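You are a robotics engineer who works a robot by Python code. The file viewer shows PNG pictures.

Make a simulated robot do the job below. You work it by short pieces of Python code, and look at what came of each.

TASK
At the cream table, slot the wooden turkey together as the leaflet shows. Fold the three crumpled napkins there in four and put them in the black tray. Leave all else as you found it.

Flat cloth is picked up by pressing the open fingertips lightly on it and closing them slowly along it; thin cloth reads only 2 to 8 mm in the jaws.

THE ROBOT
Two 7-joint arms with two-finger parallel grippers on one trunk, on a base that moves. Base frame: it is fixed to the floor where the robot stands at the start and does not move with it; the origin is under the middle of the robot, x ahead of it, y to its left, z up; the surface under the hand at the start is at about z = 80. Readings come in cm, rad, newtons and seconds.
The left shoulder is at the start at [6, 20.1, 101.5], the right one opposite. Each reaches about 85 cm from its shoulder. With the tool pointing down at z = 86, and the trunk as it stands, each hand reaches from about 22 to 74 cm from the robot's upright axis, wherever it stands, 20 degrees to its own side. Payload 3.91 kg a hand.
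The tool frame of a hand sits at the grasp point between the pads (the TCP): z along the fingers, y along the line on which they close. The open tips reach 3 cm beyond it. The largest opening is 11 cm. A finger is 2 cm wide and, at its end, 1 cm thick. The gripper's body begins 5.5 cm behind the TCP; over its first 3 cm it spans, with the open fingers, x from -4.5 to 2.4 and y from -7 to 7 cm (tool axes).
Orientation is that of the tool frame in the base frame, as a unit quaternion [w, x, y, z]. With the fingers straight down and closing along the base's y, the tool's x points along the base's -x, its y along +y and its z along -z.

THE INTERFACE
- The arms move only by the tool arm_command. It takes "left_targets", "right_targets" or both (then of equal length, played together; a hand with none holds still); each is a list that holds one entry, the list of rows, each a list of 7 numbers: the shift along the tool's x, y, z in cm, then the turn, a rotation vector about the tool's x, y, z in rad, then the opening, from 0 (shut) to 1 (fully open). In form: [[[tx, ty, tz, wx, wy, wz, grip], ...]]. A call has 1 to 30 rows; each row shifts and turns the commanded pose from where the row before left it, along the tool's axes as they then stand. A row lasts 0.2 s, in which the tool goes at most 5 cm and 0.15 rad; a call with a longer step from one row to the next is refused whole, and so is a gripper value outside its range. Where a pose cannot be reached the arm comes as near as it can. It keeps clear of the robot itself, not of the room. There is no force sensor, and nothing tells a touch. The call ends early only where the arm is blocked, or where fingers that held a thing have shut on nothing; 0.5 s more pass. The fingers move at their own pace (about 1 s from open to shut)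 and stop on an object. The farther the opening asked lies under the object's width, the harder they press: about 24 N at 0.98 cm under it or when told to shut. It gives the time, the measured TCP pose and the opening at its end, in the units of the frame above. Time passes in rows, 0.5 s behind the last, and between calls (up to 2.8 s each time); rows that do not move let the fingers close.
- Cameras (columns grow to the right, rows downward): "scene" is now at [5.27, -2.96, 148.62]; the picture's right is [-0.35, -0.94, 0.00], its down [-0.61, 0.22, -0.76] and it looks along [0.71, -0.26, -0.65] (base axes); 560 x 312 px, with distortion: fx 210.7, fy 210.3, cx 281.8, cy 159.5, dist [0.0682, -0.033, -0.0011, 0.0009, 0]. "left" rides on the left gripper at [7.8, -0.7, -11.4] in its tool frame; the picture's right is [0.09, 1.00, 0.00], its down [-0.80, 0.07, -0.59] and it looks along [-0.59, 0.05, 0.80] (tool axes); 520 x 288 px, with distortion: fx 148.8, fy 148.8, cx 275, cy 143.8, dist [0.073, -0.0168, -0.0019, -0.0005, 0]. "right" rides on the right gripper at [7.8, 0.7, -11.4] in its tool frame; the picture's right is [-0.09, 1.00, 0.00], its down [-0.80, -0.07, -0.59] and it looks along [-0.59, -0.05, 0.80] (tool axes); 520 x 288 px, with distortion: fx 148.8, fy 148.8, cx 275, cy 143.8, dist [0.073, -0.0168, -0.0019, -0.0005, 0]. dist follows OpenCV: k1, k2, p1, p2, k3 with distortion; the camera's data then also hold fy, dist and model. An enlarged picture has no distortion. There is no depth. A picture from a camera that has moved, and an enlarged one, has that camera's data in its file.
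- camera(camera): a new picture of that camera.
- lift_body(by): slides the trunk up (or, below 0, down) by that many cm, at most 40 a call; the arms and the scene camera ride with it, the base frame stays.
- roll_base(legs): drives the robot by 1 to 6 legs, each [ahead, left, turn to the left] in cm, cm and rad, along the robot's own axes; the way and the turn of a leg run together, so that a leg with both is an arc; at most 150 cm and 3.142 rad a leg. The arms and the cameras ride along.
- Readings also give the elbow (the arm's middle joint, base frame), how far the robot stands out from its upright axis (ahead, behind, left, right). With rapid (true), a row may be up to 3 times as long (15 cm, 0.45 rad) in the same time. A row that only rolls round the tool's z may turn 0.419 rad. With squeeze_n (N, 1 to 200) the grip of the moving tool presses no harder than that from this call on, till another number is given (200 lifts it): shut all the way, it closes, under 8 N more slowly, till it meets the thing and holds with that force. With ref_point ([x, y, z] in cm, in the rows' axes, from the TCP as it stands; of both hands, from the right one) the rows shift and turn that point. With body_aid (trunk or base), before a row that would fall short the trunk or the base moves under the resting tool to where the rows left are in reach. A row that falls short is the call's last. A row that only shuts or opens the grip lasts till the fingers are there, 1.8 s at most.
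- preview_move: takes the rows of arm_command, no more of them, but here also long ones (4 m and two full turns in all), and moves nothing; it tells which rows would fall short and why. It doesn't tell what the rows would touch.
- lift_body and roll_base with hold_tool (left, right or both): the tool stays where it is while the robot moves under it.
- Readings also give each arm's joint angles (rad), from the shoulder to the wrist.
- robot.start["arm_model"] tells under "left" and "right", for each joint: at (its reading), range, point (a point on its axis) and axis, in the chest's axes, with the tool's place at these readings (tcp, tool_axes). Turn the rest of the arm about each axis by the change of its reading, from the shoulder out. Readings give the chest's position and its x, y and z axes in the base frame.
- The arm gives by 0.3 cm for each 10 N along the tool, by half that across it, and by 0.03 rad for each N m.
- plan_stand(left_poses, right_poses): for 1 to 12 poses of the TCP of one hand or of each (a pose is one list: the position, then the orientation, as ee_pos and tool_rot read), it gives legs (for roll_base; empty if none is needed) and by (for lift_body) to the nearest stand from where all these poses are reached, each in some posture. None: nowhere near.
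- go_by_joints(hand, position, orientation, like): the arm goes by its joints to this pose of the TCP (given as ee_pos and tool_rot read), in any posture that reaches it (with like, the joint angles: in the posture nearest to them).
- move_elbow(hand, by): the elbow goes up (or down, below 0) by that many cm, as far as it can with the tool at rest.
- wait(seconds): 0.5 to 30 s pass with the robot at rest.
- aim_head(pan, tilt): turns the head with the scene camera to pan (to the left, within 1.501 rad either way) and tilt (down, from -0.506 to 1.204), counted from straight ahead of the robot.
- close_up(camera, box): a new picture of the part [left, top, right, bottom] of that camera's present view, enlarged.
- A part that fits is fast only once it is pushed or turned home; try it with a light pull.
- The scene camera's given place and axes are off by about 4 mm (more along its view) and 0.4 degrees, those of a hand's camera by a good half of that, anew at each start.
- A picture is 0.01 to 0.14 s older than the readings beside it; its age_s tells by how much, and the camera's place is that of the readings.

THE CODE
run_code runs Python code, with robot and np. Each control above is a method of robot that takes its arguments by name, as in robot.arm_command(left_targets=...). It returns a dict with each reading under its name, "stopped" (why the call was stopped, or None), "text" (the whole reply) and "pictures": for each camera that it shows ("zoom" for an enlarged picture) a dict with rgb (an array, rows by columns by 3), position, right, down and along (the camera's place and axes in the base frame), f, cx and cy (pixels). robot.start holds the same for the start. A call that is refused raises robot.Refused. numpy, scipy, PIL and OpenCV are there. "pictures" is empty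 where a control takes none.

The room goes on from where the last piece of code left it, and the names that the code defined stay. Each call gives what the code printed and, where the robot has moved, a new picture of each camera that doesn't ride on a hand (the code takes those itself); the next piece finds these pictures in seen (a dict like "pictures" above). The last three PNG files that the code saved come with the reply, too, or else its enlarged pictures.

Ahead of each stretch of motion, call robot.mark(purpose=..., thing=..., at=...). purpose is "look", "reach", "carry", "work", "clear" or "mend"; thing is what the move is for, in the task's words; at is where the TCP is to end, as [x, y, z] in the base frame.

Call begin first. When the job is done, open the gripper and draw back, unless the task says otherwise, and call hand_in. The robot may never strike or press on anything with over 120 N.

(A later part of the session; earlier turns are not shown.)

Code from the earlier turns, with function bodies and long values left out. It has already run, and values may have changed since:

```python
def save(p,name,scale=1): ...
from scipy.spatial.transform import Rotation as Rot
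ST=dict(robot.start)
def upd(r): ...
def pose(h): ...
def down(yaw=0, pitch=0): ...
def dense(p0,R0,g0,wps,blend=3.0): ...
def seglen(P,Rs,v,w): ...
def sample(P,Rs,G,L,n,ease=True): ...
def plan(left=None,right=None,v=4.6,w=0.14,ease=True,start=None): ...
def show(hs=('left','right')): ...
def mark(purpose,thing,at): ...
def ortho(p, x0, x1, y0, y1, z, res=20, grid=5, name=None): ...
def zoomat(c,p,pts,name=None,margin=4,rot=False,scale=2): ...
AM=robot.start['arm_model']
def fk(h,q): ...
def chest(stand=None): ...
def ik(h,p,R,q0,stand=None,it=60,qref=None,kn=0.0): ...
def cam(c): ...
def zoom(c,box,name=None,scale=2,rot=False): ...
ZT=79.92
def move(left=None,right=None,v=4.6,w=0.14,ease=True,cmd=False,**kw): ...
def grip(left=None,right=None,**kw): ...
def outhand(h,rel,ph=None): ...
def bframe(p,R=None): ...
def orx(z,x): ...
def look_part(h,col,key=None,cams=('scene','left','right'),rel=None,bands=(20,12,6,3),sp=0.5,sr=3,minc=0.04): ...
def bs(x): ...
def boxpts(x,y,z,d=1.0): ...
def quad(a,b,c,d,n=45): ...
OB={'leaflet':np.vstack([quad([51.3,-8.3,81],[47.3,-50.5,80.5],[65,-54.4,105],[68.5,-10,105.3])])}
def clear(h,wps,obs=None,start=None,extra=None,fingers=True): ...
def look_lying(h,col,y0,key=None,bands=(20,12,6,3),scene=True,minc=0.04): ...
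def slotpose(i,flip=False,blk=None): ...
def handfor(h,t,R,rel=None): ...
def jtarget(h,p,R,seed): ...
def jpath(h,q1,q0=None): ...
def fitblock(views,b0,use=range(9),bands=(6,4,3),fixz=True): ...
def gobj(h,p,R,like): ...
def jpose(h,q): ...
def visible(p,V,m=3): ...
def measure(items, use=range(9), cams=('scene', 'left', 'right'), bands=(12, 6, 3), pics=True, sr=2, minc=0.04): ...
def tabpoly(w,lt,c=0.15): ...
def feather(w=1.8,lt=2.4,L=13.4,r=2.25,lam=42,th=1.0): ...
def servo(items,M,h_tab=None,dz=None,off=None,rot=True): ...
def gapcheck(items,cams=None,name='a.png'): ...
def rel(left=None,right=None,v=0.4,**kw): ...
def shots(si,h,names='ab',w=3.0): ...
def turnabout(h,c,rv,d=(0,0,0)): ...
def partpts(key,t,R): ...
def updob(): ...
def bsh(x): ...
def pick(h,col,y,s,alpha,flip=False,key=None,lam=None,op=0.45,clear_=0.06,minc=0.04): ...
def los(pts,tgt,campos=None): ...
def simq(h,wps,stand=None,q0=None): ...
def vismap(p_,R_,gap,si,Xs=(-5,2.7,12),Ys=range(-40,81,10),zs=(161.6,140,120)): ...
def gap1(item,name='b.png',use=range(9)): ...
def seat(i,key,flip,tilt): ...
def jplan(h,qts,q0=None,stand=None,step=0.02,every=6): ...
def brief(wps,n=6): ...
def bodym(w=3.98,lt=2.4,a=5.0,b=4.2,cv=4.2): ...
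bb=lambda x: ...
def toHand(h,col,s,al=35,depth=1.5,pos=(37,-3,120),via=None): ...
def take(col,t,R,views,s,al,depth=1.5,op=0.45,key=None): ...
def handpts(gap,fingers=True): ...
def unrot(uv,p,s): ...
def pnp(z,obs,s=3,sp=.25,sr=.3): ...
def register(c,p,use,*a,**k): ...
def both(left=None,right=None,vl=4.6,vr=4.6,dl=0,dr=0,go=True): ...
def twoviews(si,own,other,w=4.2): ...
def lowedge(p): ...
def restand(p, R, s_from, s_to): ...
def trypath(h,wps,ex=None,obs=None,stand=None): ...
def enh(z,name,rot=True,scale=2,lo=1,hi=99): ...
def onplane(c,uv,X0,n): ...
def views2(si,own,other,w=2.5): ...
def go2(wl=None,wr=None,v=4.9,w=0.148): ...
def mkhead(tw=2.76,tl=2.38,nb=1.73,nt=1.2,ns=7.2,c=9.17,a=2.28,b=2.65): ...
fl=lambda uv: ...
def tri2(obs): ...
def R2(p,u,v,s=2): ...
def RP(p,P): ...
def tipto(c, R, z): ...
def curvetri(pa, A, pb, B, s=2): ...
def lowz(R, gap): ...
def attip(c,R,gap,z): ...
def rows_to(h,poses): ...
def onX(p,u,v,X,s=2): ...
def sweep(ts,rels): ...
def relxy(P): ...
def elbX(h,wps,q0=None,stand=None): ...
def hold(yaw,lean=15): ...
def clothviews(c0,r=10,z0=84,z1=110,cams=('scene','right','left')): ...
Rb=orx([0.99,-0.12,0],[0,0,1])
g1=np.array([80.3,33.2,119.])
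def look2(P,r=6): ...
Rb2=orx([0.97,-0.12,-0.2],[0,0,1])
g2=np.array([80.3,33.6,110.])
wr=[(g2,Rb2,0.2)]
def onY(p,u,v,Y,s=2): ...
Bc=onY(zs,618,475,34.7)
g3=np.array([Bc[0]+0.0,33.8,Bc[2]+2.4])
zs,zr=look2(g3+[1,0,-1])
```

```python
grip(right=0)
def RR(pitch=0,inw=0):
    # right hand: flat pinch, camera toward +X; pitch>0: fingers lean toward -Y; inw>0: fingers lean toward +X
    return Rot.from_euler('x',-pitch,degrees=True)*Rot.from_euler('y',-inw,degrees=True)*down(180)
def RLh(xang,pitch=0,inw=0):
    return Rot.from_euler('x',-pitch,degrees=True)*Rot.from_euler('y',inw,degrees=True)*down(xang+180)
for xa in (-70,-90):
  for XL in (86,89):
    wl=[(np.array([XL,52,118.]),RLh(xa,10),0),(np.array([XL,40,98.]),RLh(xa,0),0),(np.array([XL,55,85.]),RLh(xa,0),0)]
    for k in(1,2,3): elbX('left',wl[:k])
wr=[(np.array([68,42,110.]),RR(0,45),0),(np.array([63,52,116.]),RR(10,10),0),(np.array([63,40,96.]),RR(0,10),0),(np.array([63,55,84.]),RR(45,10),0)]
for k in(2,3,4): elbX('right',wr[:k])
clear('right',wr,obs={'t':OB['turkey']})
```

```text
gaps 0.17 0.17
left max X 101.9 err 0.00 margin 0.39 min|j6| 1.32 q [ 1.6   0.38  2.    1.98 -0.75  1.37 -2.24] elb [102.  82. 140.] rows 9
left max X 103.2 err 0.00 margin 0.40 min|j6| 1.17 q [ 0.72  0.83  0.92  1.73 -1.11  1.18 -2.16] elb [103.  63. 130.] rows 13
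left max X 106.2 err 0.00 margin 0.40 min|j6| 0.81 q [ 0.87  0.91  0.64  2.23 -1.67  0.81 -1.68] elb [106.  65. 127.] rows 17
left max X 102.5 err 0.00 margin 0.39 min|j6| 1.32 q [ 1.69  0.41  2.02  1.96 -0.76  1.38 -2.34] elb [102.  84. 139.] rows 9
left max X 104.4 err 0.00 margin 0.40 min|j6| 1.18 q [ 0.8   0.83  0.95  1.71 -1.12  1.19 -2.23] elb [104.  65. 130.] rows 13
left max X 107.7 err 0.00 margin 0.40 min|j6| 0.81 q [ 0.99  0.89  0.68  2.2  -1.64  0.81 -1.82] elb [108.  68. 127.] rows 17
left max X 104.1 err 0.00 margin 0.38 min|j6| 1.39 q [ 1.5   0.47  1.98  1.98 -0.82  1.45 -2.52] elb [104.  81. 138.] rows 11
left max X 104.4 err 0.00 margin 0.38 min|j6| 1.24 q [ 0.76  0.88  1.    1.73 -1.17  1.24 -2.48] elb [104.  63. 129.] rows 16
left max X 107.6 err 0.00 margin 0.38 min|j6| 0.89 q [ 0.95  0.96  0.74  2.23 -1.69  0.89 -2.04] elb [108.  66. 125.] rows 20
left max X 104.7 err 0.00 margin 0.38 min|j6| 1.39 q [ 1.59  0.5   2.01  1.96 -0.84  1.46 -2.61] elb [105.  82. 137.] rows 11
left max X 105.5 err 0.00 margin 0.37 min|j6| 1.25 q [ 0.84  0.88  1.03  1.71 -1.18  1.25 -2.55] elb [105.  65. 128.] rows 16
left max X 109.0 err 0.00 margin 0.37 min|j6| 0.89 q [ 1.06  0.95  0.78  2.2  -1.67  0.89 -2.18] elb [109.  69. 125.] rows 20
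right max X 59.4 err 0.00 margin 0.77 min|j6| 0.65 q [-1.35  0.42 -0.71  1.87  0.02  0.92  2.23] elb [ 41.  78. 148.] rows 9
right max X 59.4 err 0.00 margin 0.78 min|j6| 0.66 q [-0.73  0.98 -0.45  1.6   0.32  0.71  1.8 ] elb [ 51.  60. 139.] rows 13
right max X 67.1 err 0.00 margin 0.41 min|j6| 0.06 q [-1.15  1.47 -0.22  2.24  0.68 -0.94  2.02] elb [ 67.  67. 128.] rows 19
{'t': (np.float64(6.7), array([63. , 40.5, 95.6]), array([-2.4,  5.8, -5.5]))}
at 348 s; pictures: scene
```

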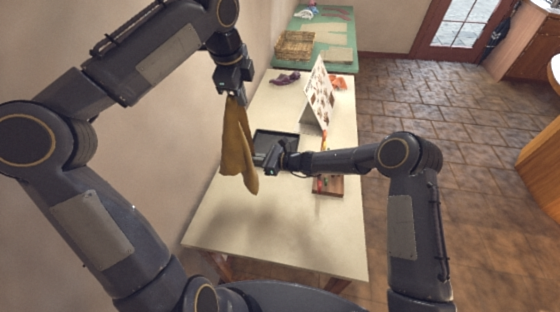

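```python
def swivel(h,q,n,step=0.1,stand=None):
    c,Rc=chest(stand);q=np.array(q,float);t0,R0,_,_=fk(h,q);p,R=Rc.apply(t0)+c,Rc*R0;out=[];prevn=None
    for i in range(abs(n)):
        t,Rt,pts,axs=fk(h,q);J=np.vstack([np.cross(axs,t-pts).T/30,axs.T]);nv=np.linalg.svd(J)[2][-1]
        nv=nv*(np.sign(nv[2]*n) if prevn is None else np.sign(nv@prevn));prevn=nv
        q,e,er,pts=ik(h,p,R,q+step*nv,stand,it=10);out.append((q.copy(),pts[3].copy()))
    return out
def elb2(h,wps,q,p0=None,R0=None,stand=None,each=True):
    c,Rc=chest(stand);t0,Rr0,_,_=fk(h,q);p0,R0=Rc.apply(t0)+c,Rc*Rr0;rg=np.array(AM[h]['range'])
    for w in wps:
        P,Rs,G=dense(p0,R0,1,[w]);L=seglen(P,Rs,5,.15);pp,rr,_=sample(P,Rs,G,L,int(L.sum())+1,False);mx=0;we=0;mg=9;m6=9
        for a,b in zip(pp,rr):
            q,e,er,pts=ik(h,a,b,q,stand,it=15);mx=max(mx,pts[3][0]);we=max(we,e+10*er);mg=min(mg,(q-rg[:,0]).min(),(rg[:,1]-q).min());m6=min(m6,abs(q[5]))
        p0,R0=P[-1],Rs[-1]
        if each or w is wps[-1]: print('   ',h,p0.round(0),'maxX %.0f err %.2f margin %.2f j6 %.2f'%(mx,we,mg,m6),q,pts[3].round(0))
    return q
SWL=swivel('left',ST['left_joint angles'],-16)
wl=[(np.array([88,52,118.]),RLh(-80,10),0),(np.array([88,40,98.]),RLh(-80,0),0),(np.array([88,55,85.]),RLh(-80,0),0)]
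for q,e in SWL[3::3]: print(q,e.round(1));elb2('left',wl,q)
SWR=swivel('right',ST['right_joint angles'],16)
for q,e in SWR[5::5]: print(q,e.round(1));elb2('right',wr,q)
```

```text
[ 0.22  0.38  0.81  1.22 -0.7   1.59 -1.13] [ 93.1  69.6 143.2]
    left [ 88.  52. 118.] maxX 94 err 0.16 margin 0.03 j6 1.10 [ 0.76 -0.15  0.7   1.97 -0.26  1.1  -2.97] [ 87.  85. 147.]
    left [88. 40. 98.] maxX 100 err 0.00 margin 0.17 j6 1.02 [ 0.58  0.7   0.62  1.72 -0.9   1.02 -2.5 ] [100.  64. 135.]
    left [88. 55. 85.] maxX 101 err 0.00 margin 0.44 j6 0.51 [ 0.62  0.77  0.28  2.21 -1.53  0.51 -1.94] [101.  63. 133.]
[ 0.08  0.34  0.58  1.22 -0.6   1.55 -1.18] [ 91.5  70.6 144.3]
    left [ 88.  52. 118.] maxX 92 err 0.00 margin 0.06 j6 1.12 [ 0.51 -0.13  0.48  1.97 -0.31  1.12 -2.94] [ 89.  86. 147.]
    left [88. 40. 98.] maxX 97 err 0.00 margin 0.16 j6 0.93 [ 0.43  0.65  0.4   1.72 -0.76  0.93 -2.6 ] [ 97.  63. 137.]
    left [88. 55. 85.] maxX 98 err 0.00 margin 0.44 j6 0.30 [ 0.34  0.75 -0.04  2.21 -1.4   0.3  -1.99] [ 96.  60. 135.]
[-0.08  0.31  0.35  1.22 -0.52  1.51 -1.23] [ 89.9  71.4 145.1]
    left [ 88.  52. 118.] maxX 91 err 0.00 margin 0.10 j6 1.13 [ 0.25 -0.12  0.25  1.97 -0.35  1.13 -2.9 ] [ 90.  86. 146.]
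    left [88. 40. 98.] maxX 94 err 0.00 margin 0.15 j6 0.86 [ 0.26  0.62  0.17  1.72 -0.6   0.86 -2.71] [ 94.  63. 139.]
    left [88. 55. 85.] maxX 94 err 0.00 margin 0.35 j6 0.14 [ 0.11  0.78 -0.31  2.21 -1.07  0.14 -2.26] [ 91.  58. 136.]
[-0.24  0.3   0.11  1.22 -0.44  1.49 -1.28] [ 88.5  72.  145.8]
    left [ 88.  52. 118.] maxX 91 err 0.00 margin 0.13 j6 1.14 [ 0.01 -0.11  0.04  1.97 -0.38  1.14 -2.87] [ 91.  86. 146.]
    left [88. 40. 98.] maxX 91 err 0.00 margin 0.15 j6 0.81 [ 0.11  0.61 -0.04  1.72 -0.45  0.81 -2.82] [ 91.  62. 140.]
    left [88. 55. 85.] maxX 92 err 0.00 margin 0.22 j6 0.09 [ 0.04  0.79 -0.39  2.21 -0.73  0.09 -2.58] [ 89.  58. 137.]
[-0.41  0.3  -0.12  1.22 -0.36  1.47 -1.33] [ 87.   72.5 146.3]
    left [ 88.  52. 118.] maxX 92 err 0.00 margin 0.16 j6 1.15 [-0.21 -0.12 -0.17  1.97 -0.4   1.15 -2.84] [ 92.  86. 146.]
    left [88. 40. 98.] maxX 91 err 0.00 margin 0.06 j6 0.78 [-0.04  0.62 -0.24  1.72 -0.29  0.78 -2.94] [ 89.  62. 141.]
    left [88. 55. 85.] maxX 89 err 0.00 margin 0.08 j6 0.08 [ 0.01  0.8  -0.43  2.21 -0.44  0.08 -2.85] [ 88.  57. 137.]
[0.01 1.27 0.57 1.41 1.19 0.47 0.68] [ 36.1  48.1 123.8]
    right [ 68.  42. 110.] maxX 38 err 0.00 margin 0.92 j6 0.47 [-0.4   0.64 -0.01  1.73  0.66  0.69  1.48] [ 38.  62. 143.]
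    right [ 63.  52. 116.] maxX 39 err 0.00 margin 0.66 j6 0.69 [-1.17  0.37 -0.46  1.87 -0.11  0.92  2.35] [ 39.  76. 148.]
    right [63. 40. 96.] maxX 48 err 0.00 margin 0.77 j6 0.69 [-0.64  0.95 -0.31  1.6   0.14  0.69  1.93] [ 48.  59. 139.]
    right [63. 55. 84.] maxX 70 err 0.00 margin 0.41 j6 0.14 [-1.35  1.52 -0.35  2.24  0.61 -0.81  2.26] [ 70.  74. 127.]
[0.13 1.36 0.78 1.41 0.84 0.34 0.88] [ 33.6  47.5 119.9]
    right [ 68.  42. 110.] maxX 36 err 0.00 margin 0.92 j6 0.36 [-0.29  0.65  0.14  1.73  0.53  0.65  1.58] [ 36.  61. 142.]
    right [ 63.  52. 116.] maxX 38 err 0.00 margin 0.59 j6 0.66 [-1.03  0.35 -0.29  1.88 -0.19  0.93  2.42] [ 38.  74. 148.]
    right [63. 40. 96.] maxX 47 err 0.00 margin 0.68 j6 0.68 [-0.57  0.94 -0.2   1.6   0.    0.68  2.03] [ 47.  58. 138.]
    right [63. 55. 84.] maxX 71 err 0.00 margin 0.41 j6 0.13 [-1.48  1.58 -0.44  2.24  0.53 -0.72  2.44] [ 71.  78. 126.]
[0.19 1.43 0.91 1.41 0.46 0.28 1.16] [ 32.4  47.4 116.8]
    right [ 68.  42. 110.] maxX 34 err 0.00 margin 0.85 j6 0.30 [-0.15  0.67  0.32  1.73  0.35  0.61  1.72] [ 34.  60. 141.]
    right [ 63.  52. 116.] maxX 36 err 0.00 margin 0.51 j6 0.63 [-0.85  0.34 -0.08  1.88 -0.28  0.95  2.5 ] [ 36.  73. 147.]
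    right [63. 40. 96.] maxX 44 err 0.00 margin 0.58 j6 0.69 [-0.47  0.93 -0.06  1.6  -0.17  0.69  2.16] [ 44.  57. 138.]
    right [63. 55. 84.] maxX 72 err 0.00 margin 0.29 j6 0.14 [-1.63  1.66 -0.53  2.24  0.4  -0.64  2.71] [ 72.  83. 123.]
at 348 s; pictures: none, as the robot has not moved
```

```python
wl=[(np.array([90,44,118.]),RLh(-75,10),0),(np.array([90,30,99.]),RLh(-75,0),0),(np.array([90,43,85.]),RLh(-75,0),0)]
for q,e in SWL[7:14:3]: print(q,e.round(1));elb2('left',wl,q)
wr=[(np.array([70,38,110.]),RR(0,50),0),(np.array([65,44,116.]),RR(10,20),0),(np.array([65,30,97.]),RR(0,15),0),(np.array([65,44,84.]),RR(25,15),0)]
elb2('right',wr,np.array(ST['right_joint angles']))
SWR=swivel('right',ST['right_joint angles'],40)
for q,e in SWR[9::10]: print(q,e.round(1));elb2('right',wr,q)
clear('right',wr,obs={'t':OB['turkey'],'b':OB['block']})
```

```text
[ 0.03  0.33  0.5   1.22 -0.57  1.53 -1.2 ] [ 90.9  70.9 144.6]
    left [ 90.  44. 118.] maxX 93 err 0.00 margin 0.23 j6 1.17 [ 0.5   0.14  0.53  1.71 -0.45  1.17 -2.77] [ 93.  78. 145.]
    left [90. 30. 99.] maxX 97 err 0.00 margin 0.29 j6 1.12 [ 0.36  0.86  0.4   1.25 -0.73  1.15 -2.67] [ 96.  58. 132.]
    left [90. 43. 85.] maxX 98 err 0.00 margin 0.39 j6 0.61 [ 0.46  0.87  0.21  1.78 -0.97  0.61 -2.39] [ 98.  59. 131.]
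[-0.13  0.31  0.27  1.22 -0.49  1.5  -1.25] [ 89.5  71.6 145.4]
    left [ 90.  44. 118.] maxX 92 err 0.00 margin 0.20 j6 1.15 [ 0.27  0.12  0.27  1.71 -0.41  1.15 -2.81] [ 92.  78. 146.]
    left [90. 30. 99.] maxX 94 err 0.00 margin 0.23 j6 1.06 [ 0.24  0.84  0.19  1.25 -0.56  1.09 -2.75] [ 93.  57. 134.]
    left [90. 43. 85.] maxX 95 err 0.00 margin 0.29 j6 0.51 [ 0.31  0.86  0.01  1.78 -0.75  0.51 -2.55] [ 95.  57. 133.]
[-0.3   0.3   0.04  1.22 -0.41  1.48 -1.3 ] [ 88.   72.1 146. ]
    left [ 90.  44. 118.] maxX 91 err 0.00 margin 0.17 j6 1.14 [ 0.06  0.12  0.03  1.71 -0.37  1.14 -2.84] [ 91.  78. 146.]
    left [90. 30. 99.] maxX 92 err 0.00 margin 0.16 j6 1.02 [ 0.13  0.83 -0.01  1.25 -0.39  1.05 -2.85] [ 91.  57. 135.]
    left [90. 43. 85.] maxX 92 err 0.00 margin 0.18 j6 0.45 [ 0.19  0.87 -0.15  1.78 -0.53  0.45 -2.72] [ 92.  57. 134.]
    right [ 70.  38. 110.] maxX 41 err 0.00 margin 1.00 j6 0.68 [-0.48  0.76 -0.18  1.58  0.9   0.81  1.32] [ 41.  60. 141.]
    right [ 65.  44. 116.] maxX 43 err 0.00 margin 0.96 j6 0.79 [-1.06  0.53 -0.6   1.69  0.27  0.86  1.92] [ 43.  72. 147.]
    right [65. 30. 97.] maxX 51 err 0.00 margin 0.90 j6 0.85 [-0.59  1.16 -0.47  1.15  0.42  0.95  1.72] [ 51.  55. 133.]
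    right [65. 44. 84.] maxX 52 err 0.00 margin 0.72 j6 0.01 [-0.57  1.2  -0.11  1.93  0.49 -0.36  1.51] [ 51.  54. 132.]
[0.11 1.34 0.74 1.41 0.91 0.36 0.84] [ 34.   47.6 120.6]
    right [ 70.  38. 110.] maxX 37 err 0.00 margin 0.90 j6 0.41 [-0.25  0.76  0.16  1.58  0.6   0.69  1.5 ] [ 37.  58. 140.]
    right [ 65.  44. 116.] maxX 40 err 0.00 margin 0.90 j6 0.70 [-0.82  0.48 -0.27  1.69  0.04  0.84  2.1 ] [ 40.  70. 147.]
    right [65. 30. 97.] maxX 48 err 0.00 margin 0.94 j6 0.81 [-0.47  1.12 -0.21  1.15  0.14  0.91  1.88] [ 48.  54. 133.]
    right [65. 44. 84.] maxX 55 err 0.00 margin 0.72 j6 0.01 [-0.71  1.23 -0.27  1.93  0.17 -0.31  1.95] [ 55.  57. 133.]
[0.23 1.48 0.99 1.41 0.16 0.26 1.4 ] [ 31.8  47.4 114.8]
    right [ 70.  38. 110.] maxX 32 err 0.00 margin 0.77 j6 0.30 [0.01 0.83 0.55 1.58 0.15 0.61 1.83] [ 32.  55. 136.]
    right [ 65.  44. 116.] maxX 36 err 0.00 margin 0.68 j6 0.64 [-0.48  0.47  0.18  1.69 -0.24  0.86  2.32] [ 36.  67. 145.]
    right [65. 30. 97.] maxX 43 err 0.00 margin 0.73 j6 0.82 [-0.29  1.11  0.13  1.15 -0.25  0.92  2.09] [ 43.  52. 132.]
    right [65. 44. 84.] maxX 60 err 0.00 margin 0.47 j6 0.01 [-0.88  1.29 -0.46  1.93 -0.28 -0.32  2.54] [ 60.  60. 132.]
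[ 0.3   1.62  1.19  1.41 -0.6   0.3   2.  ] [ 31.1  48.  109.7]
    right [ 70.  38. 110.] maxX 29 err 0.00 margin 0.63 j6 0.34 [ 0.25  1.02  1.    1.58 -0.52  0.67  2.32] [ 27.  52. 129.]
    right [ 65.  44. 116.] maxX 31 err 0.00 margin 0.37 j6 0.72 [-0.04  0.6   0.82  1.69 -0.66  0.98  2.63] [ 31.  61. 141.]
    right [65. 30. 97.] maxX 37 err 0.00 margin 0.40 j6 0.97 [-0.04  1.2   0.62  1.15 -0.78  1.05  2.37] [ 37.  49. 127.]
    right [65. 44. 84.] maxX 64 err 0.00 margin 0.03 j6 0.02 [-1.02  1.36 -0.61  1.93 -0.59 -0.39  2.97] [ 64.  64. 131.]
[ 0.36  1.89  1.53  1.41 -1.33  0.55  2.42] [ 33.   50.2 100.7]
    right [ 70.  38. 110.] maxX 30 err 0.00 margin 0.29 j6 0.64 [ 0.39  1.42  1.51  1.58 -1.22  1.02  2.71] [ 26.  49. 115.]
    right [ 65.  44. 116.] maxX 28 err 0.00 margin 0.05 j6 1.10 [ 0.23  1.02  1.46  1.69 -1.2   1.39  2.96] [ 28.  52. 129.]
    right [65. 30. 97.] maxX 34 err 0.00 margin 0.11 j6 1.34 [ 0.15  1.44  1.18  1.15 -1.34  1.34  2.54] [ 34.  47. 117.]
    right [65. 44. 84.] maxX 31 err 0.61 margin 0.03 j6 1.04 [ 0.58  2.03  1.23  1.93 -2.55  1.49  2.97] [29. 55. 95.]
{'t': (np.float64(3.6), array([65. , 38.3, 89.3]), array([-4.7,  1.8, -7.5])), 'b': (np.float64(9.8), array([65. , 37.5, 90. ]), array([-1.,  2.,  3.]))}
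at 348 s; pictures: none, as the robot has not moved
```

```python
mark('work','yellow napkin',[90,44,118]);upd(robot.move_elbow(hand='left',by=4.6));show(['left'])
wl=[(np.array([84,40,127.]),RLh(-30,13),0),(np.array([89.5,44,118.]),RLh(-75,8),0)]
wr=[(np.array([71,37,109.]),RR(0,48),0),(np.array([66,43,116.]),RR(5,10),0)]
ql=elb2('left',wl+[(np.array([90,30,99.]),RLh(-75,0),0),(np.array([90,43,85.]),RLh(-75,0),0)],np.array(ST['left_joint angles']))
qr=elb2('right',wr+[(np.array([65,30,97.]),RR(0,5),0),(np.array([65,44,84.]),RR(8,3),0)],np.array(ST['right_joint angles']))
out=plan(wl,wr,v=2.5,w=0.1);print(len(out['left']))
def track(out):
    T={}
    for h in out:
        p,R=pose(h);T[h]=[]
        for r in out[h]: p=p+R.apply(r[:3]);R=R*Rot.from_rotvec(r[3:6]);T[h].append((p,R))
    return T
T=track(out);print([round(float(np.linalg.norm(a[0]+a[1].apply([1,0,2])-b[0]-b[1].apply([1,0,1]))),1) for a,b in zip(T['left'],T['right'])])
pl,Rl_=pose('left');pr,Rr_=pose('right');print(np.linalg.norm(pl+Rl_.apply([1,0,2])-pr-Rr_.apply([1,0,1])))
```

```text
left p [ 80.02  37.04 131.06] z [-0.   -0.26 -0.97] y [ 0.   -0.97  0.26] gap 0.17 q [-0.115, 0.309, 0.293, 1.216, -0.497, 1.508, -1.244] elb [ 89.91  71.66 145.2 ]
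    left [ 84.  40. 127.] maxX 91 err 0.00 margin 0.53 j6 1.40 [ 0.05  0.2   0.32  1.42 -0.45  1.4  -1.85] [ 91.  75. 146.]
    left [ 90.  44. 118.] maxX 92 err 0.00 margin 0.22 j6 1.20 [ 0.28  0.15  0.3   1.69 -0.42  1.2  -2.78] [ 92.  77. 146.]
    left [90. 30. 99.] maxX 94 err 0.00 margin 0.25 j6 1.08 [ 0.26  0.84  0.21  1.25 -0.57  1.1  -2.74] [ 94.  58. 134.]
    left [90. 43. 85.] maxX 95 err 0.00 margin 0.30 j6 0.52 [ 0.33  0.86  0.03  1.78 -0.78  0.52 -2.53] [ 95.  58. 133.]
    right [ 71.  37. 109.] maxX 43 err 0.00 margin 0.99 j6 0.68 [-0.52  0.81 -0.21  1.52  0.88  0.82  1.36] [ 43.  59. 141.]
    right [ 66.  43. 116.] maxX 48 err 0.00 margin 0.91 j6 0.83 [-1.09  0.68 -0.66  1.49  0.23  1.1   2.01] [ 48.  71. 146.]
    right [65. 30. 97.] maxX 54 err 0.00 margin 0.84 j6 1.02 [-0.68  1.22 -0.56  1.07  0.33  1.05  1.85] [ 54.  56. 132.]
    right [65. 44. 84.] maxX 60 err 0.00 margin 0.78 j6 0.31 [-0.87  1.28 -0.47  1.7   0.42  0.31  1.86] [ 60.  60. 132.]
15
[24.4, 23.0, 21.9, 21.0, 20.5, 20.4, 19.9, 19.5, 19.3, 19.4, 19.8, 20.5, 21.3, 22.2, 22.6]
25.235531262761725
at 350 s; pictures: scene
```

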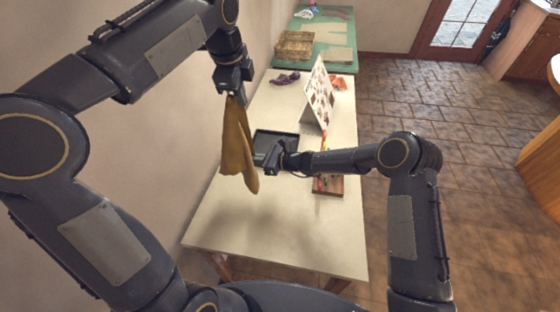

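```python
wr=[(np.array([70,38,109.]),RR(0,52),0),(np.array([65.5,43,116.]),RR(10,20),0)]
mark('work','yellow napkin',wl[-1][0]);move(wl,wr,v=2.5,w=0.1);robot.wait(seconds=1.5);show()
sc=cam('scene');zs=zoomat('scene',sc,[[58,42,80],[96,42,80],[58,42,122],[96,42,122]],'a.png')
pl_=cam('left');save(pl_,'b.png',2);pr_=cam('right');save(pr_,'c.png',2)
```

```text
left p [ 89.51  43.9  118.03] z [-0.   -0.14 -0.99] y [-0.97 -0.25  0.04] gap 0.17 q [0.269, 0.145, 0.295, 1.691, -0.419, 1.197, -2.777] elb [ 92.47  77.26 145.6 ]
right p [ 65.62  43.17 116.09] z [ 0.34 -0.17 -0.93] y [-0.   -0.98  0.17] gap 0.17 q [-1.047, 0.559, -0.604, 1.649, 0.279, 0.885, 1.909] elb [ 44.37  71.97 146.8 ]
at 355 s; pictures: scene, a.png, b.png, c.png
```

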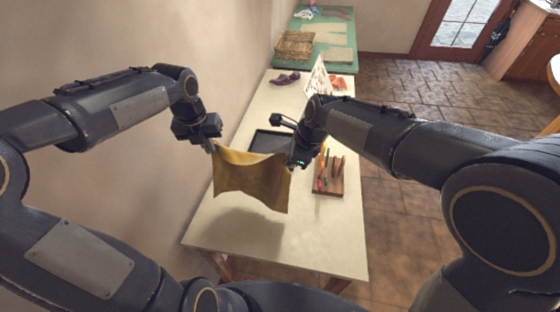

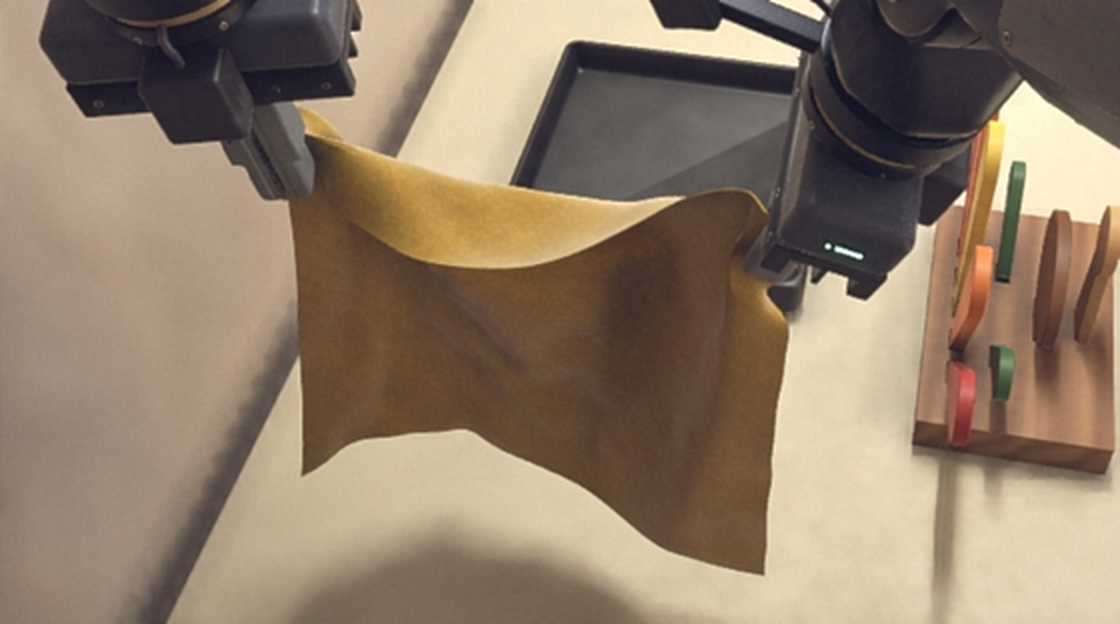

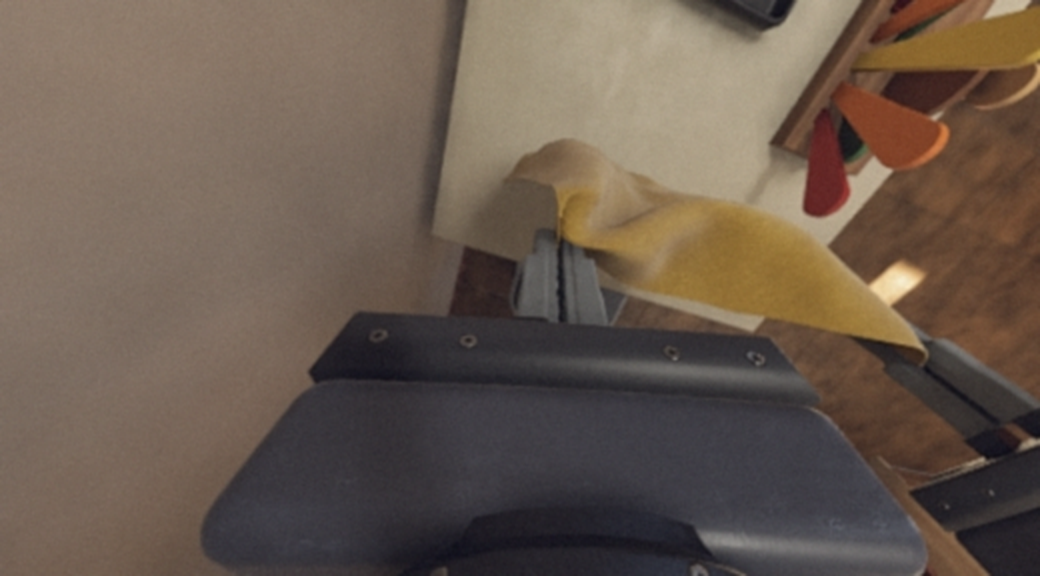

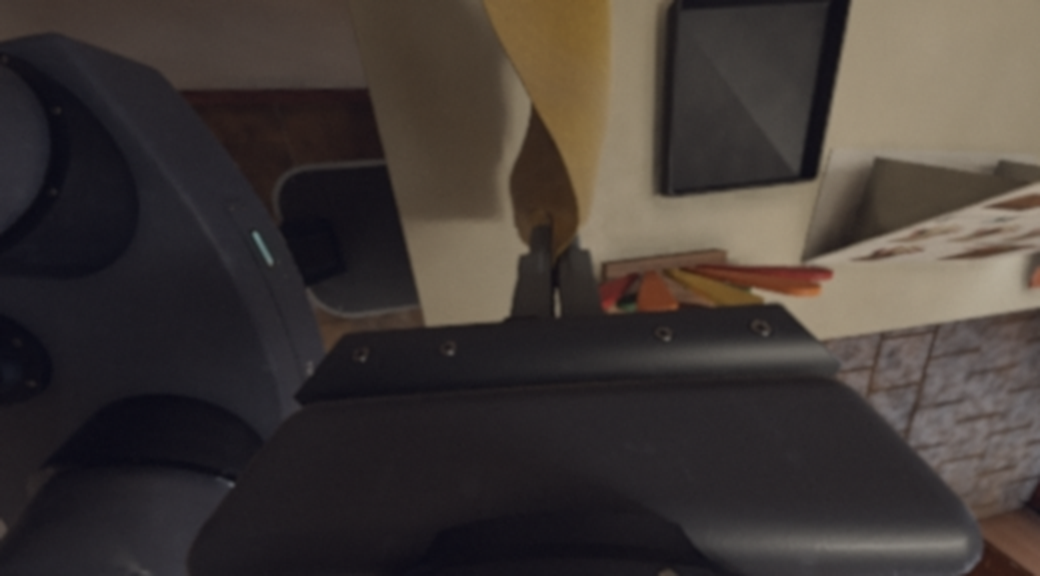

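```python
print('C',tri2([R2(zs,765,574),R2(pr_,513,185)]),onY(zs,765,574,42))
print('D',tri2([R2(zs,302,475),R2(pl_,506,180)]),onY(zs,302,475,42))
E=curvetri(zs,[(335,200),(370,238),(430,264),(500,268),(580,245),(660,208),(735,190)],pl_,[(590,258),(615,282),(650,293),(700,303),(760,315),(820,326),(870,338),(905,352),(925,362)])
pl,Rl_=pose('left');pr,Rr_=pose('right');a=pl+Rl_.apply([1,0,2]);b=pr+Rr_.apply([1,0,0.3]);print(a,b)
Pn=np.vstack([a,E,b]);print(np.linalg.norm(np.diff(Pn,axis=0),axis=1).sum(),np.linalg.norm(a-b))
```

```text
C (array([68.59, 43.42, 82.98]), [2.44, 2.44]) [66.3  42.   80.16]
D (array([93.98, 45.8 , 90.86]), [0.32, 0.32]) [97.81 42.   83.32]
(335, 200) [ 87.39  43.83 114.48] [0.07, 0.07] [590. 258.]
(370, 238) [ 85.61  44.85 113.22] [0.01, 0.01] [605. 272.]
(430, 264) [ 82.51  45.5  112.71] [0.01, 0.01] [641. 290.]
(500, 268) [ 79.14  45.21 112.82] [0.01, 0.01] [687. 300.]
(580, 245) [ 75.4   44.24 114.15] [0.02, 0.02] [754. 314.]
(660, 208) [ 71.81  43.   116.04] [0.0, 0.0] [839. 331.]
(735, 190) [ 68.41  42.7  117.57] [0.0, 0.0] [917. 358.]
[ 89.76  42.66 116.19] [ 66.67  43.18 116.15]
26.518768158805802 23.103285256288682
at 355 s; pictures: none, as the robot has not moved
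```

```python
XL,XR=91.3,64.8
path=[(42.5,116.5,8,10),(39,111.5,5,3),(33,104,0,-5),(25.5,96,0,-15)]
wl=[(np.array([XL,y+1.0,z+1.3]),RLh(-75,pl__),0) for y,z,pl__,pr__ in path]
wr=[(np.array([XR,y,z]),RR(pr__,17),0) for y,z,pl__,pr__ in path]
elb2('left',wl,np.array(ST['left_joint angles']));elb2('right',wr,np.array(ST['right_joint angles']));clear('right',wr,obs={'t':OB['turkey']})
mark('work','yellow napkin',wl[-1][0]);move(wl,wr,v=1.8,w=0.1);show()
sc=cam('scene');zs=zoomat('scene',sc,[[58,50,80],[98,50,80],[58,25,100],[98,25,100]],'a.png')
ortho(zs,56,100,16,56,ZT+.2,res=20,grid=2,name='b.png');pr_=cam('right');save(pr_,'c.png',2)
```

```text
left [ 91.  44. 118.] maxX 93 err 0.00 margin 0.16 j6 1.20 [ 0.3   0.16  0.27  1.66 -0.41  1.2  -2.84] [ 93.  77. 145.]
    left [ 91.  40. 113.] maxX 94 err 0.00 margin 0.19 j6 1.15 [ 0.29  0.34  0.26  1.6  -0.47  1.15 -2.8 ] [ 94.  71. 143.]
    left [ 91.  34. 105.] maxX 94 err 0.00 margin 0.22 j6 1.14 [ 0.27  0.64  0.22  1.38 -0.53  1.16 -2.78] [ 94.  62. 138.]
    left [91. 26. 97.] maxX 94 err 0.00 margin 0.19 j6 1.14 [ 0.25  0.96  0.2   1.05 -0.56  1.15 -2.81] [ 93.  55. 130.]
    right [ 65.  42. 116.] maxX 45 err 0.00 margin 1.04 j6 0.93 [-1.06  0.58 -0.63  1.61  0.24  0.93  1.94] [ 45.  72. 147.]
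    right [ 65.  39. 112.] maxX 47 err 0.00 margin 1.01 j6 0.96 [-0.87  0.74 -0.56  1.49  0.35  0.99  1.83] [ 47.  66. 144.]
    right [ 65.  33. 104.] maxX 50 err 0.00 margin 0.89 j6 1.05 [-0.64  1.01 -0.48  1.2   0.43  1.12  1.76] [ 50.  58. 137.]
    right [65. 26. 96.] maxX 50 err 0.00 margin 0.45 j6 1.21 [-0.37  1.46 -0.44  0.48  0.47  1.5   1.84] [ 50.  49. 122.]
{'t': (np.float64(2.9), array([64.8, 25.5, 96. ]), array([-4.7,  1.8, -8.6]))}
left p [91.41 26.53 97.29] z [ 0.01 -0.   -1.  ] y [-0.97 -0.26 -0.01] gap 0.17 q [0.248, 0.949, 0.197, 1.061, -0.567, 1.15, -2.8] elb [ 93.4   55.26 130.7 ]
right p [64.81 25.34 96.03] z [ 0.3   0.25 -0.92] y [ 0.   -0.97 -0.26] gap 0.17 q [-0.367, 1.45, -0.424, 0.478, 0.452, 1.499, 1.838] elb [ 50.08  49.67 122.5 ]
at 360 s; pictures: scene, a.png, b.png, c.png
```

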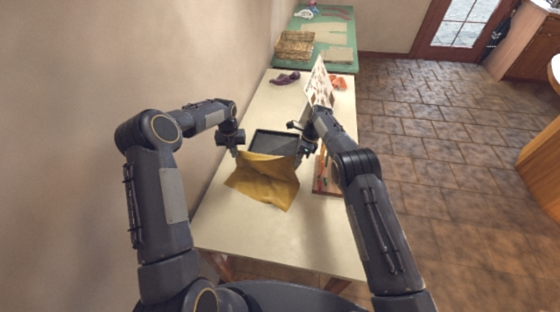

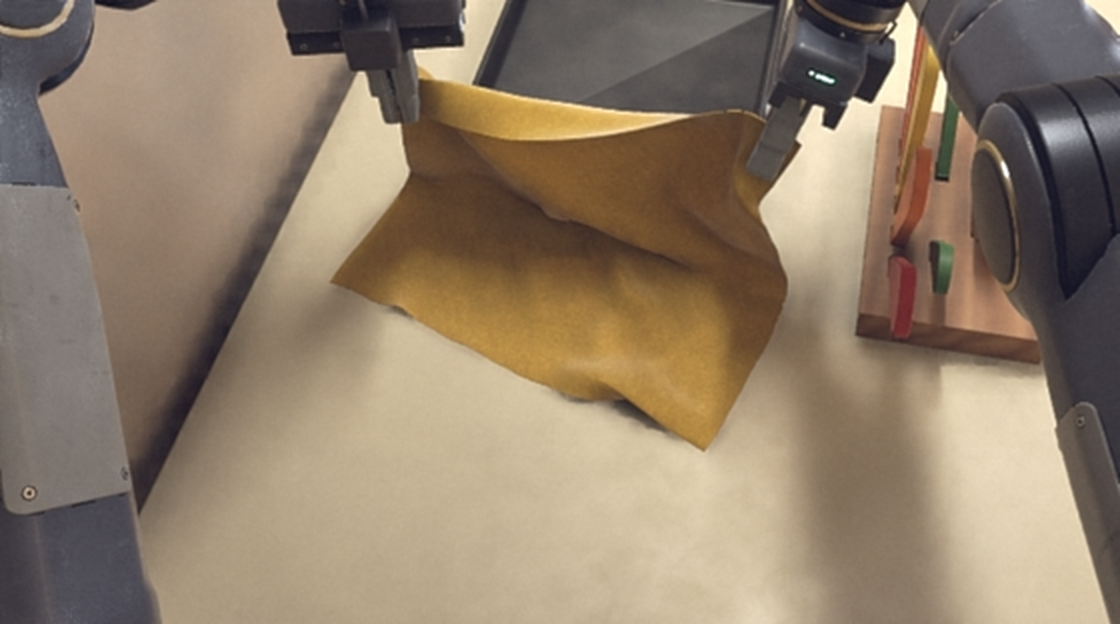

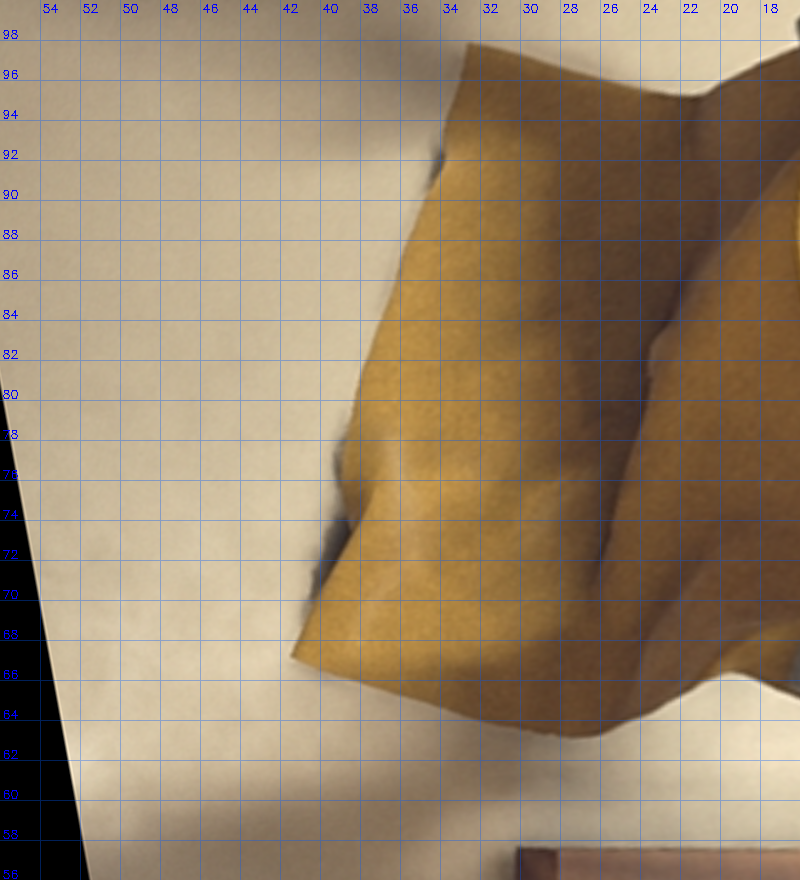

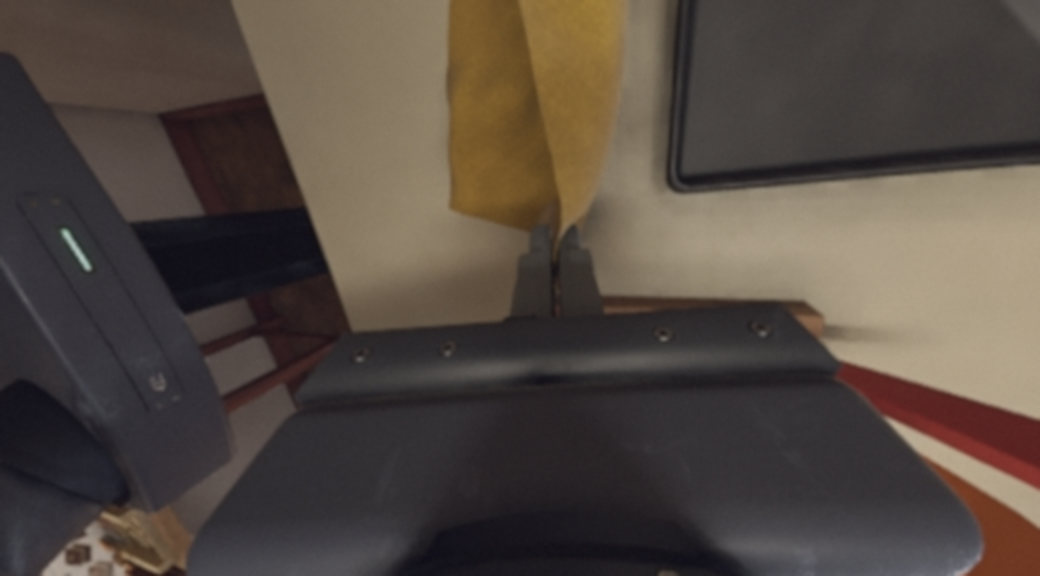

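```python
wl=[(np.array([91,35,106.]),RLh(-75,0),0),(np.array([90.7,44,113.]),RLh(-72,3),0),(np.array([90.5,50,115.]),RLh(-70,5),0)]
wr=[(np.array([64.8,34,107.]),RR(-5,17),0),(np.array([64.5,43,116.]),RR(3,17),0),(np.array([64.3,49,118.5]),RR(5,17),0)]
elb2('left',wl,np.array(ST['left_joint angles']));elb2('right',wr,np.array(ST['right_joint angles']))
mark('mend','yellow napkin',wl[-1][0]);move(wl,wr,v=2.2,w=0.1);robot.wait(seconds=1.0);show()
sc=cam('scene');zs=zoomat('scene',sc,[[58,48,80],[96,48,80],[58,48,122],[96,48,122]],'a.png')
pl_=cam('left');save(pl_,'b.png',2);pr_=cam('right');save(pr_,'c.png',2)
```

```text
left [ 91.  35. 106.] maxX 94 err 0.00 margin 0.22 j6 1.14 [ 0.27  0.6   0.23  1.42 -0.53  1.16 -2.77] [ 94.  63. 139.]
    left [ 91.  44. 113.] maxX 94 err 0.00 margin 0.25 j6 1.14 [ 0.31  0.24  0.26  1.72 -0.45  1.15 -2.74] [ 93.  74. 145.]
    left [ 90.  50. 115.] maxX 92 err 0.00 margin 0.24 j6 1.13 [ 0.34  0.02  0.26  1.9  -0.38  1.13 -2.77] [ 91.  81. 146.]
    right [ 65.  34. 107.] maxX 50 err 0.00 margin 0.67 j6 1.16 [-0.67  0.95 -0.48  1.22  0.4   1.16  1.8 ] [ 49.  59. 139.]
    right [ 64.  43. 116.] maxX 48 err 0.00 margin 0.90 j6 1.05 [-0.98  0.6  -0.58  1.56  0.28  1.05  1.93] [ 45.  70. 146.]
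    right [ 64.  49. 118.] maxX 43 err 0.00 margin 0.93 j6 1.02 [-1.18  0.44 -0.63  1.72  0.19  1.02  2.07] [ 41.  75. 148.]
left p [ 90.53  49.89 115.02] z [-0.   -0.09 -1.  ] y [-0.94 -0.34  0.03] gap 0.17 q [0.326, 0.026, 0.257, 1.894, -0.382, 1.136, -2.751] elb [ 91.54  81.09 146.2 ]
right p [ 64.39  49.13 118.42] z [ 0.29 -0.08 -0.95] y [-0.   -1.    0.09] gap 0.17 q [-1.187, 0.44, -0.642, 1.721, 0.183, 1.023, 2.07] elb [ 41.66  75.4  147.8 ]
at 367 s; pictures: scene, a.png, b.png, c.png
```

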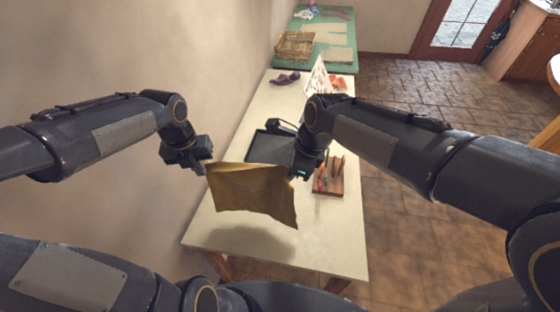

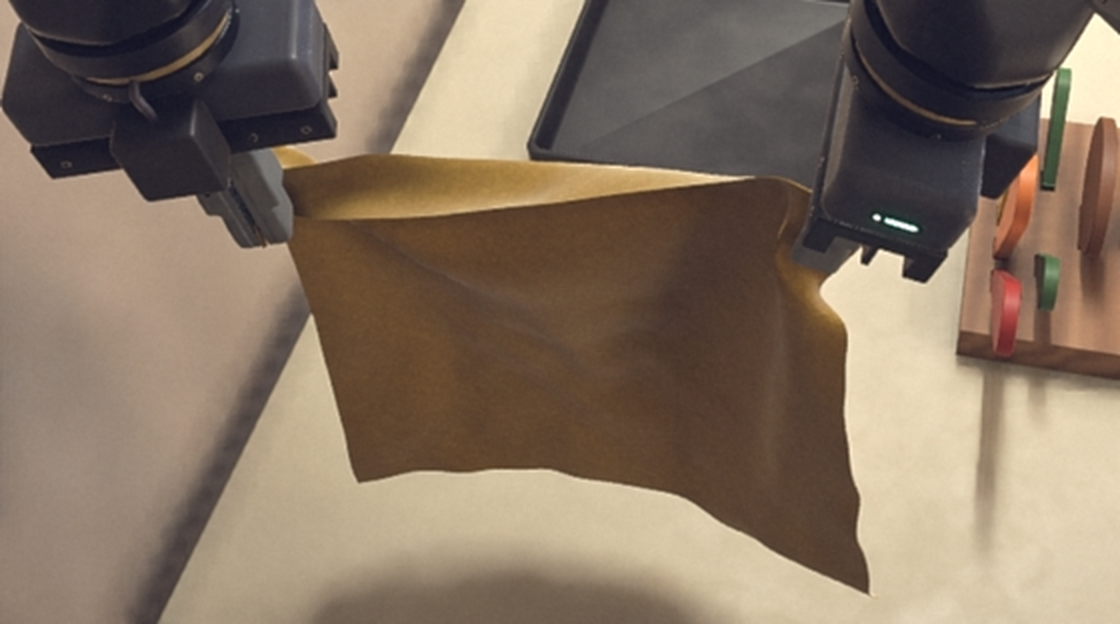

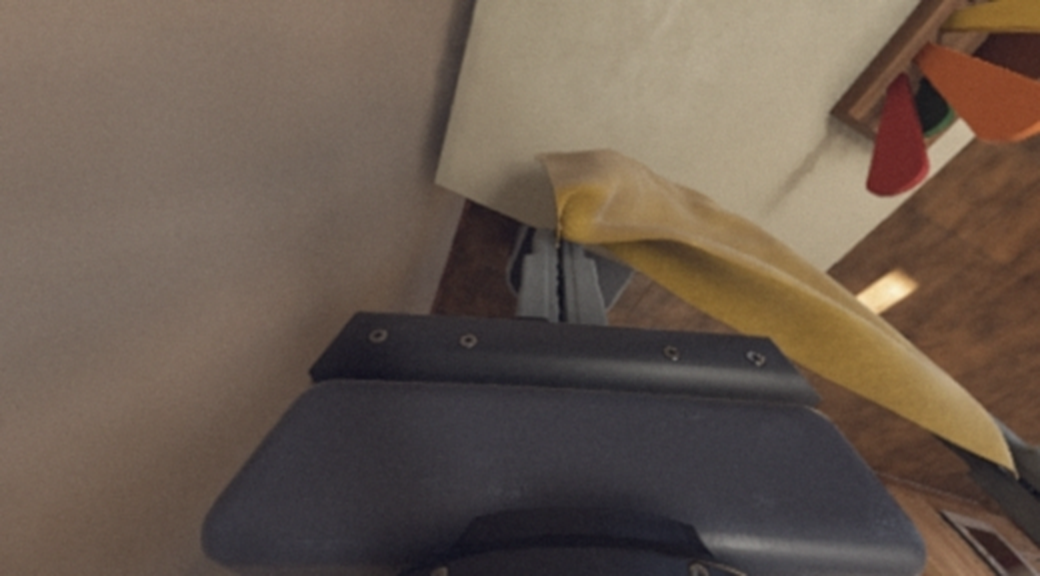

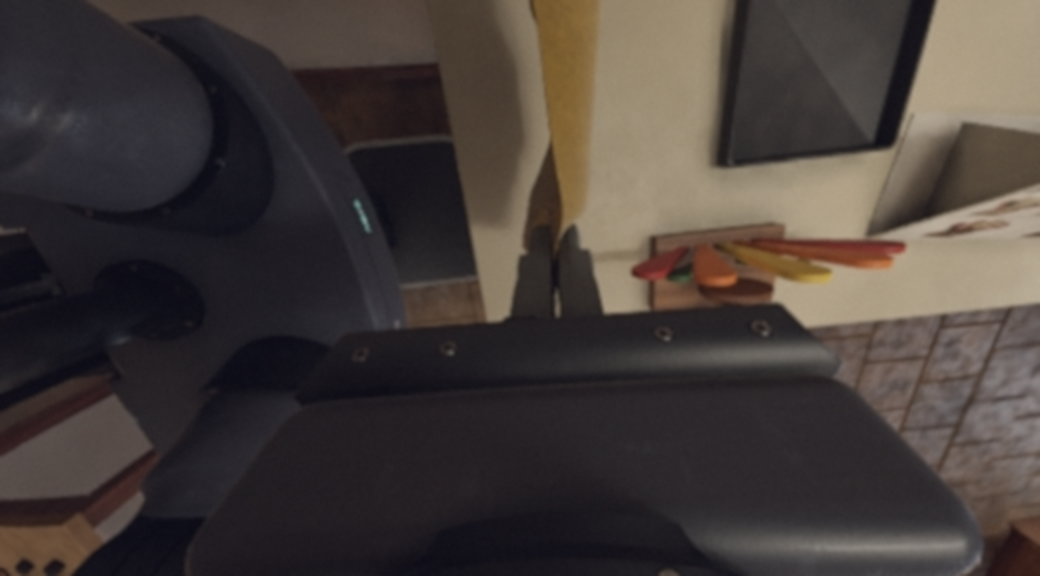

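```python
print('D',tri2([R2(zs,358,482),R2(pl_,538,154)]),onY(zs,358,482,48))
print('C',[onY(zs,872,597,y).round(1) for y in(49,51,53)])
zr=zoom('right',[230,60,330,160],'b.png')
zl=zoom('left',[230,70,330,130],'c.png')
```

```text
D (array([92.06, 49.68, 86.95]), [0.45, 0.45]) [94.26 48.   82.52]
C [array([61.2, 49. , 81. ]), array([61.2, 51. , 85.8]), array([61.3, 53. , 90.5])]
at 367 s; pictures: b.png, c.png
```

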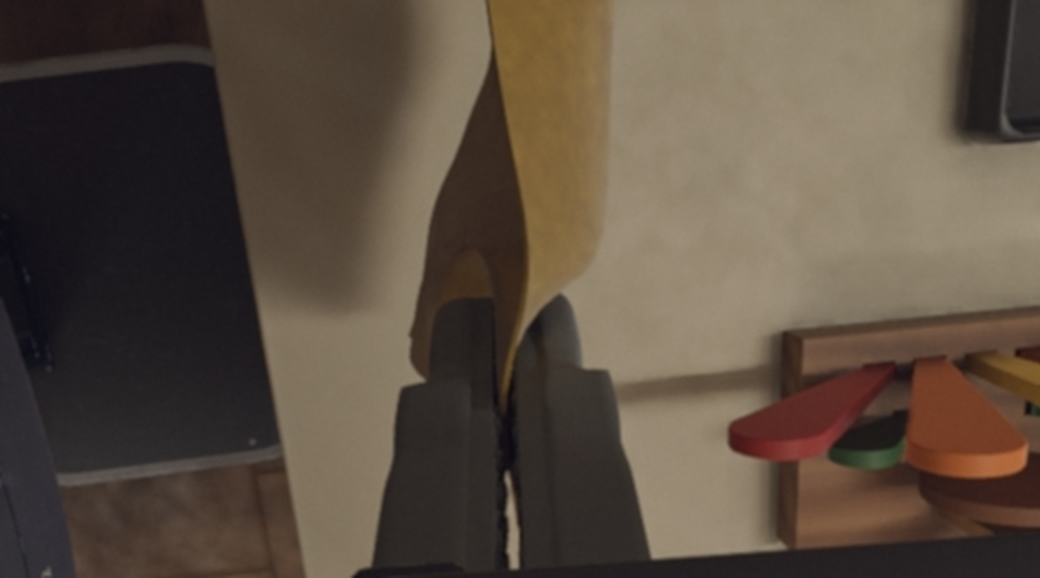

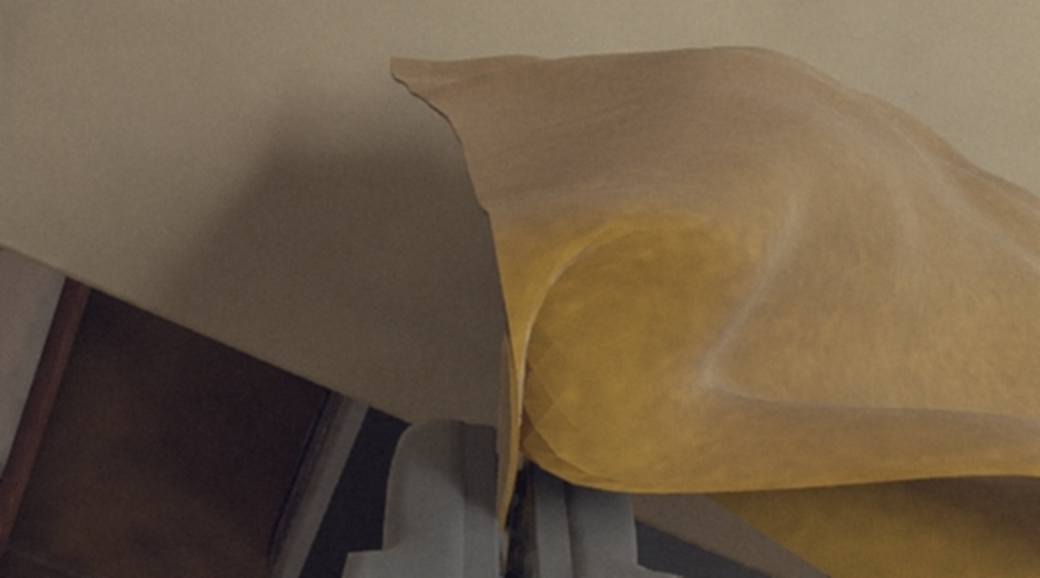

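```python
XL,XR=90.5,64.4
path=[(47.7,114,4,3),(44.5,109.5,2,0),(39,103,0,-5),(31,96.5,0,-10)]
wl=[(np.array([XL,y+0.8,z-3.4]),RLh(-72,pl__),0) for y,z,pl__,pr__ in path]
wr=[(np.array([XR,y,z]),RR(pr__,12),0) for y,z,pl__,pr__ in path]
elb2('left',wl,np.array(ST['left_joint angles']),each=False);elb2('right',wr,np.array(ST['right_joint angles']),each=False);clear('right',wr,obs={'t':OB['turkey']})
mark('work','yellow napkin',wl[-1][0]);move(wl,wr,v=1.8,w=0.1);show()
sc=cam('scene');zs=zoomat('scene',sc,[[58,52,80],[98,52,80],[58,28,100],[98,28,100]],'a.png')
ortho(zs,56,100,16,56,ZT+.2,res=20,grid=2,name='b.png');
```

```text
left [90. 32. 93.] maxX 95 err 0.00 margin 0.33 j6 0.91 [ 0.29  0.89  0.17  1.35 -0.6   0.94 -2.67] [ 94.  57. 132.]
    right [64. 31. 96.] maxX 52 err 0.00 margin 0.82 j6 1.05 [-0.55  1.23 -0.46  1.01  0.39  1.19  1.79] [ 52.  54. 131.]
{'t': (np.float64(4.5), array([64.4, 31. , 96.5]), array([-4.7,  1.8, -7.5]))}
left p [90.51 31.9  93.12] z [ 0. -0. -1.] y [-0.95 -0.31 -0.  ] gap 0.17 q [0.284, 0.876, 0.166, 1.361, -0.604, 0.932, -2.656] elb [ 94.52  57.02 132.3 ]
right p [64.59 30.99 96.57] z [ 0.21  0.17 -0.96] y [ 0.01 -0.99 -0.17] gap 0.17 q [-0.548, 1.216, -0.45, 1.011, 0.379, 1.19, 1.787] elb [ 51.56  53.95 131.2 ]
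at 371 s; pictures: scene, a.png, b.png
```

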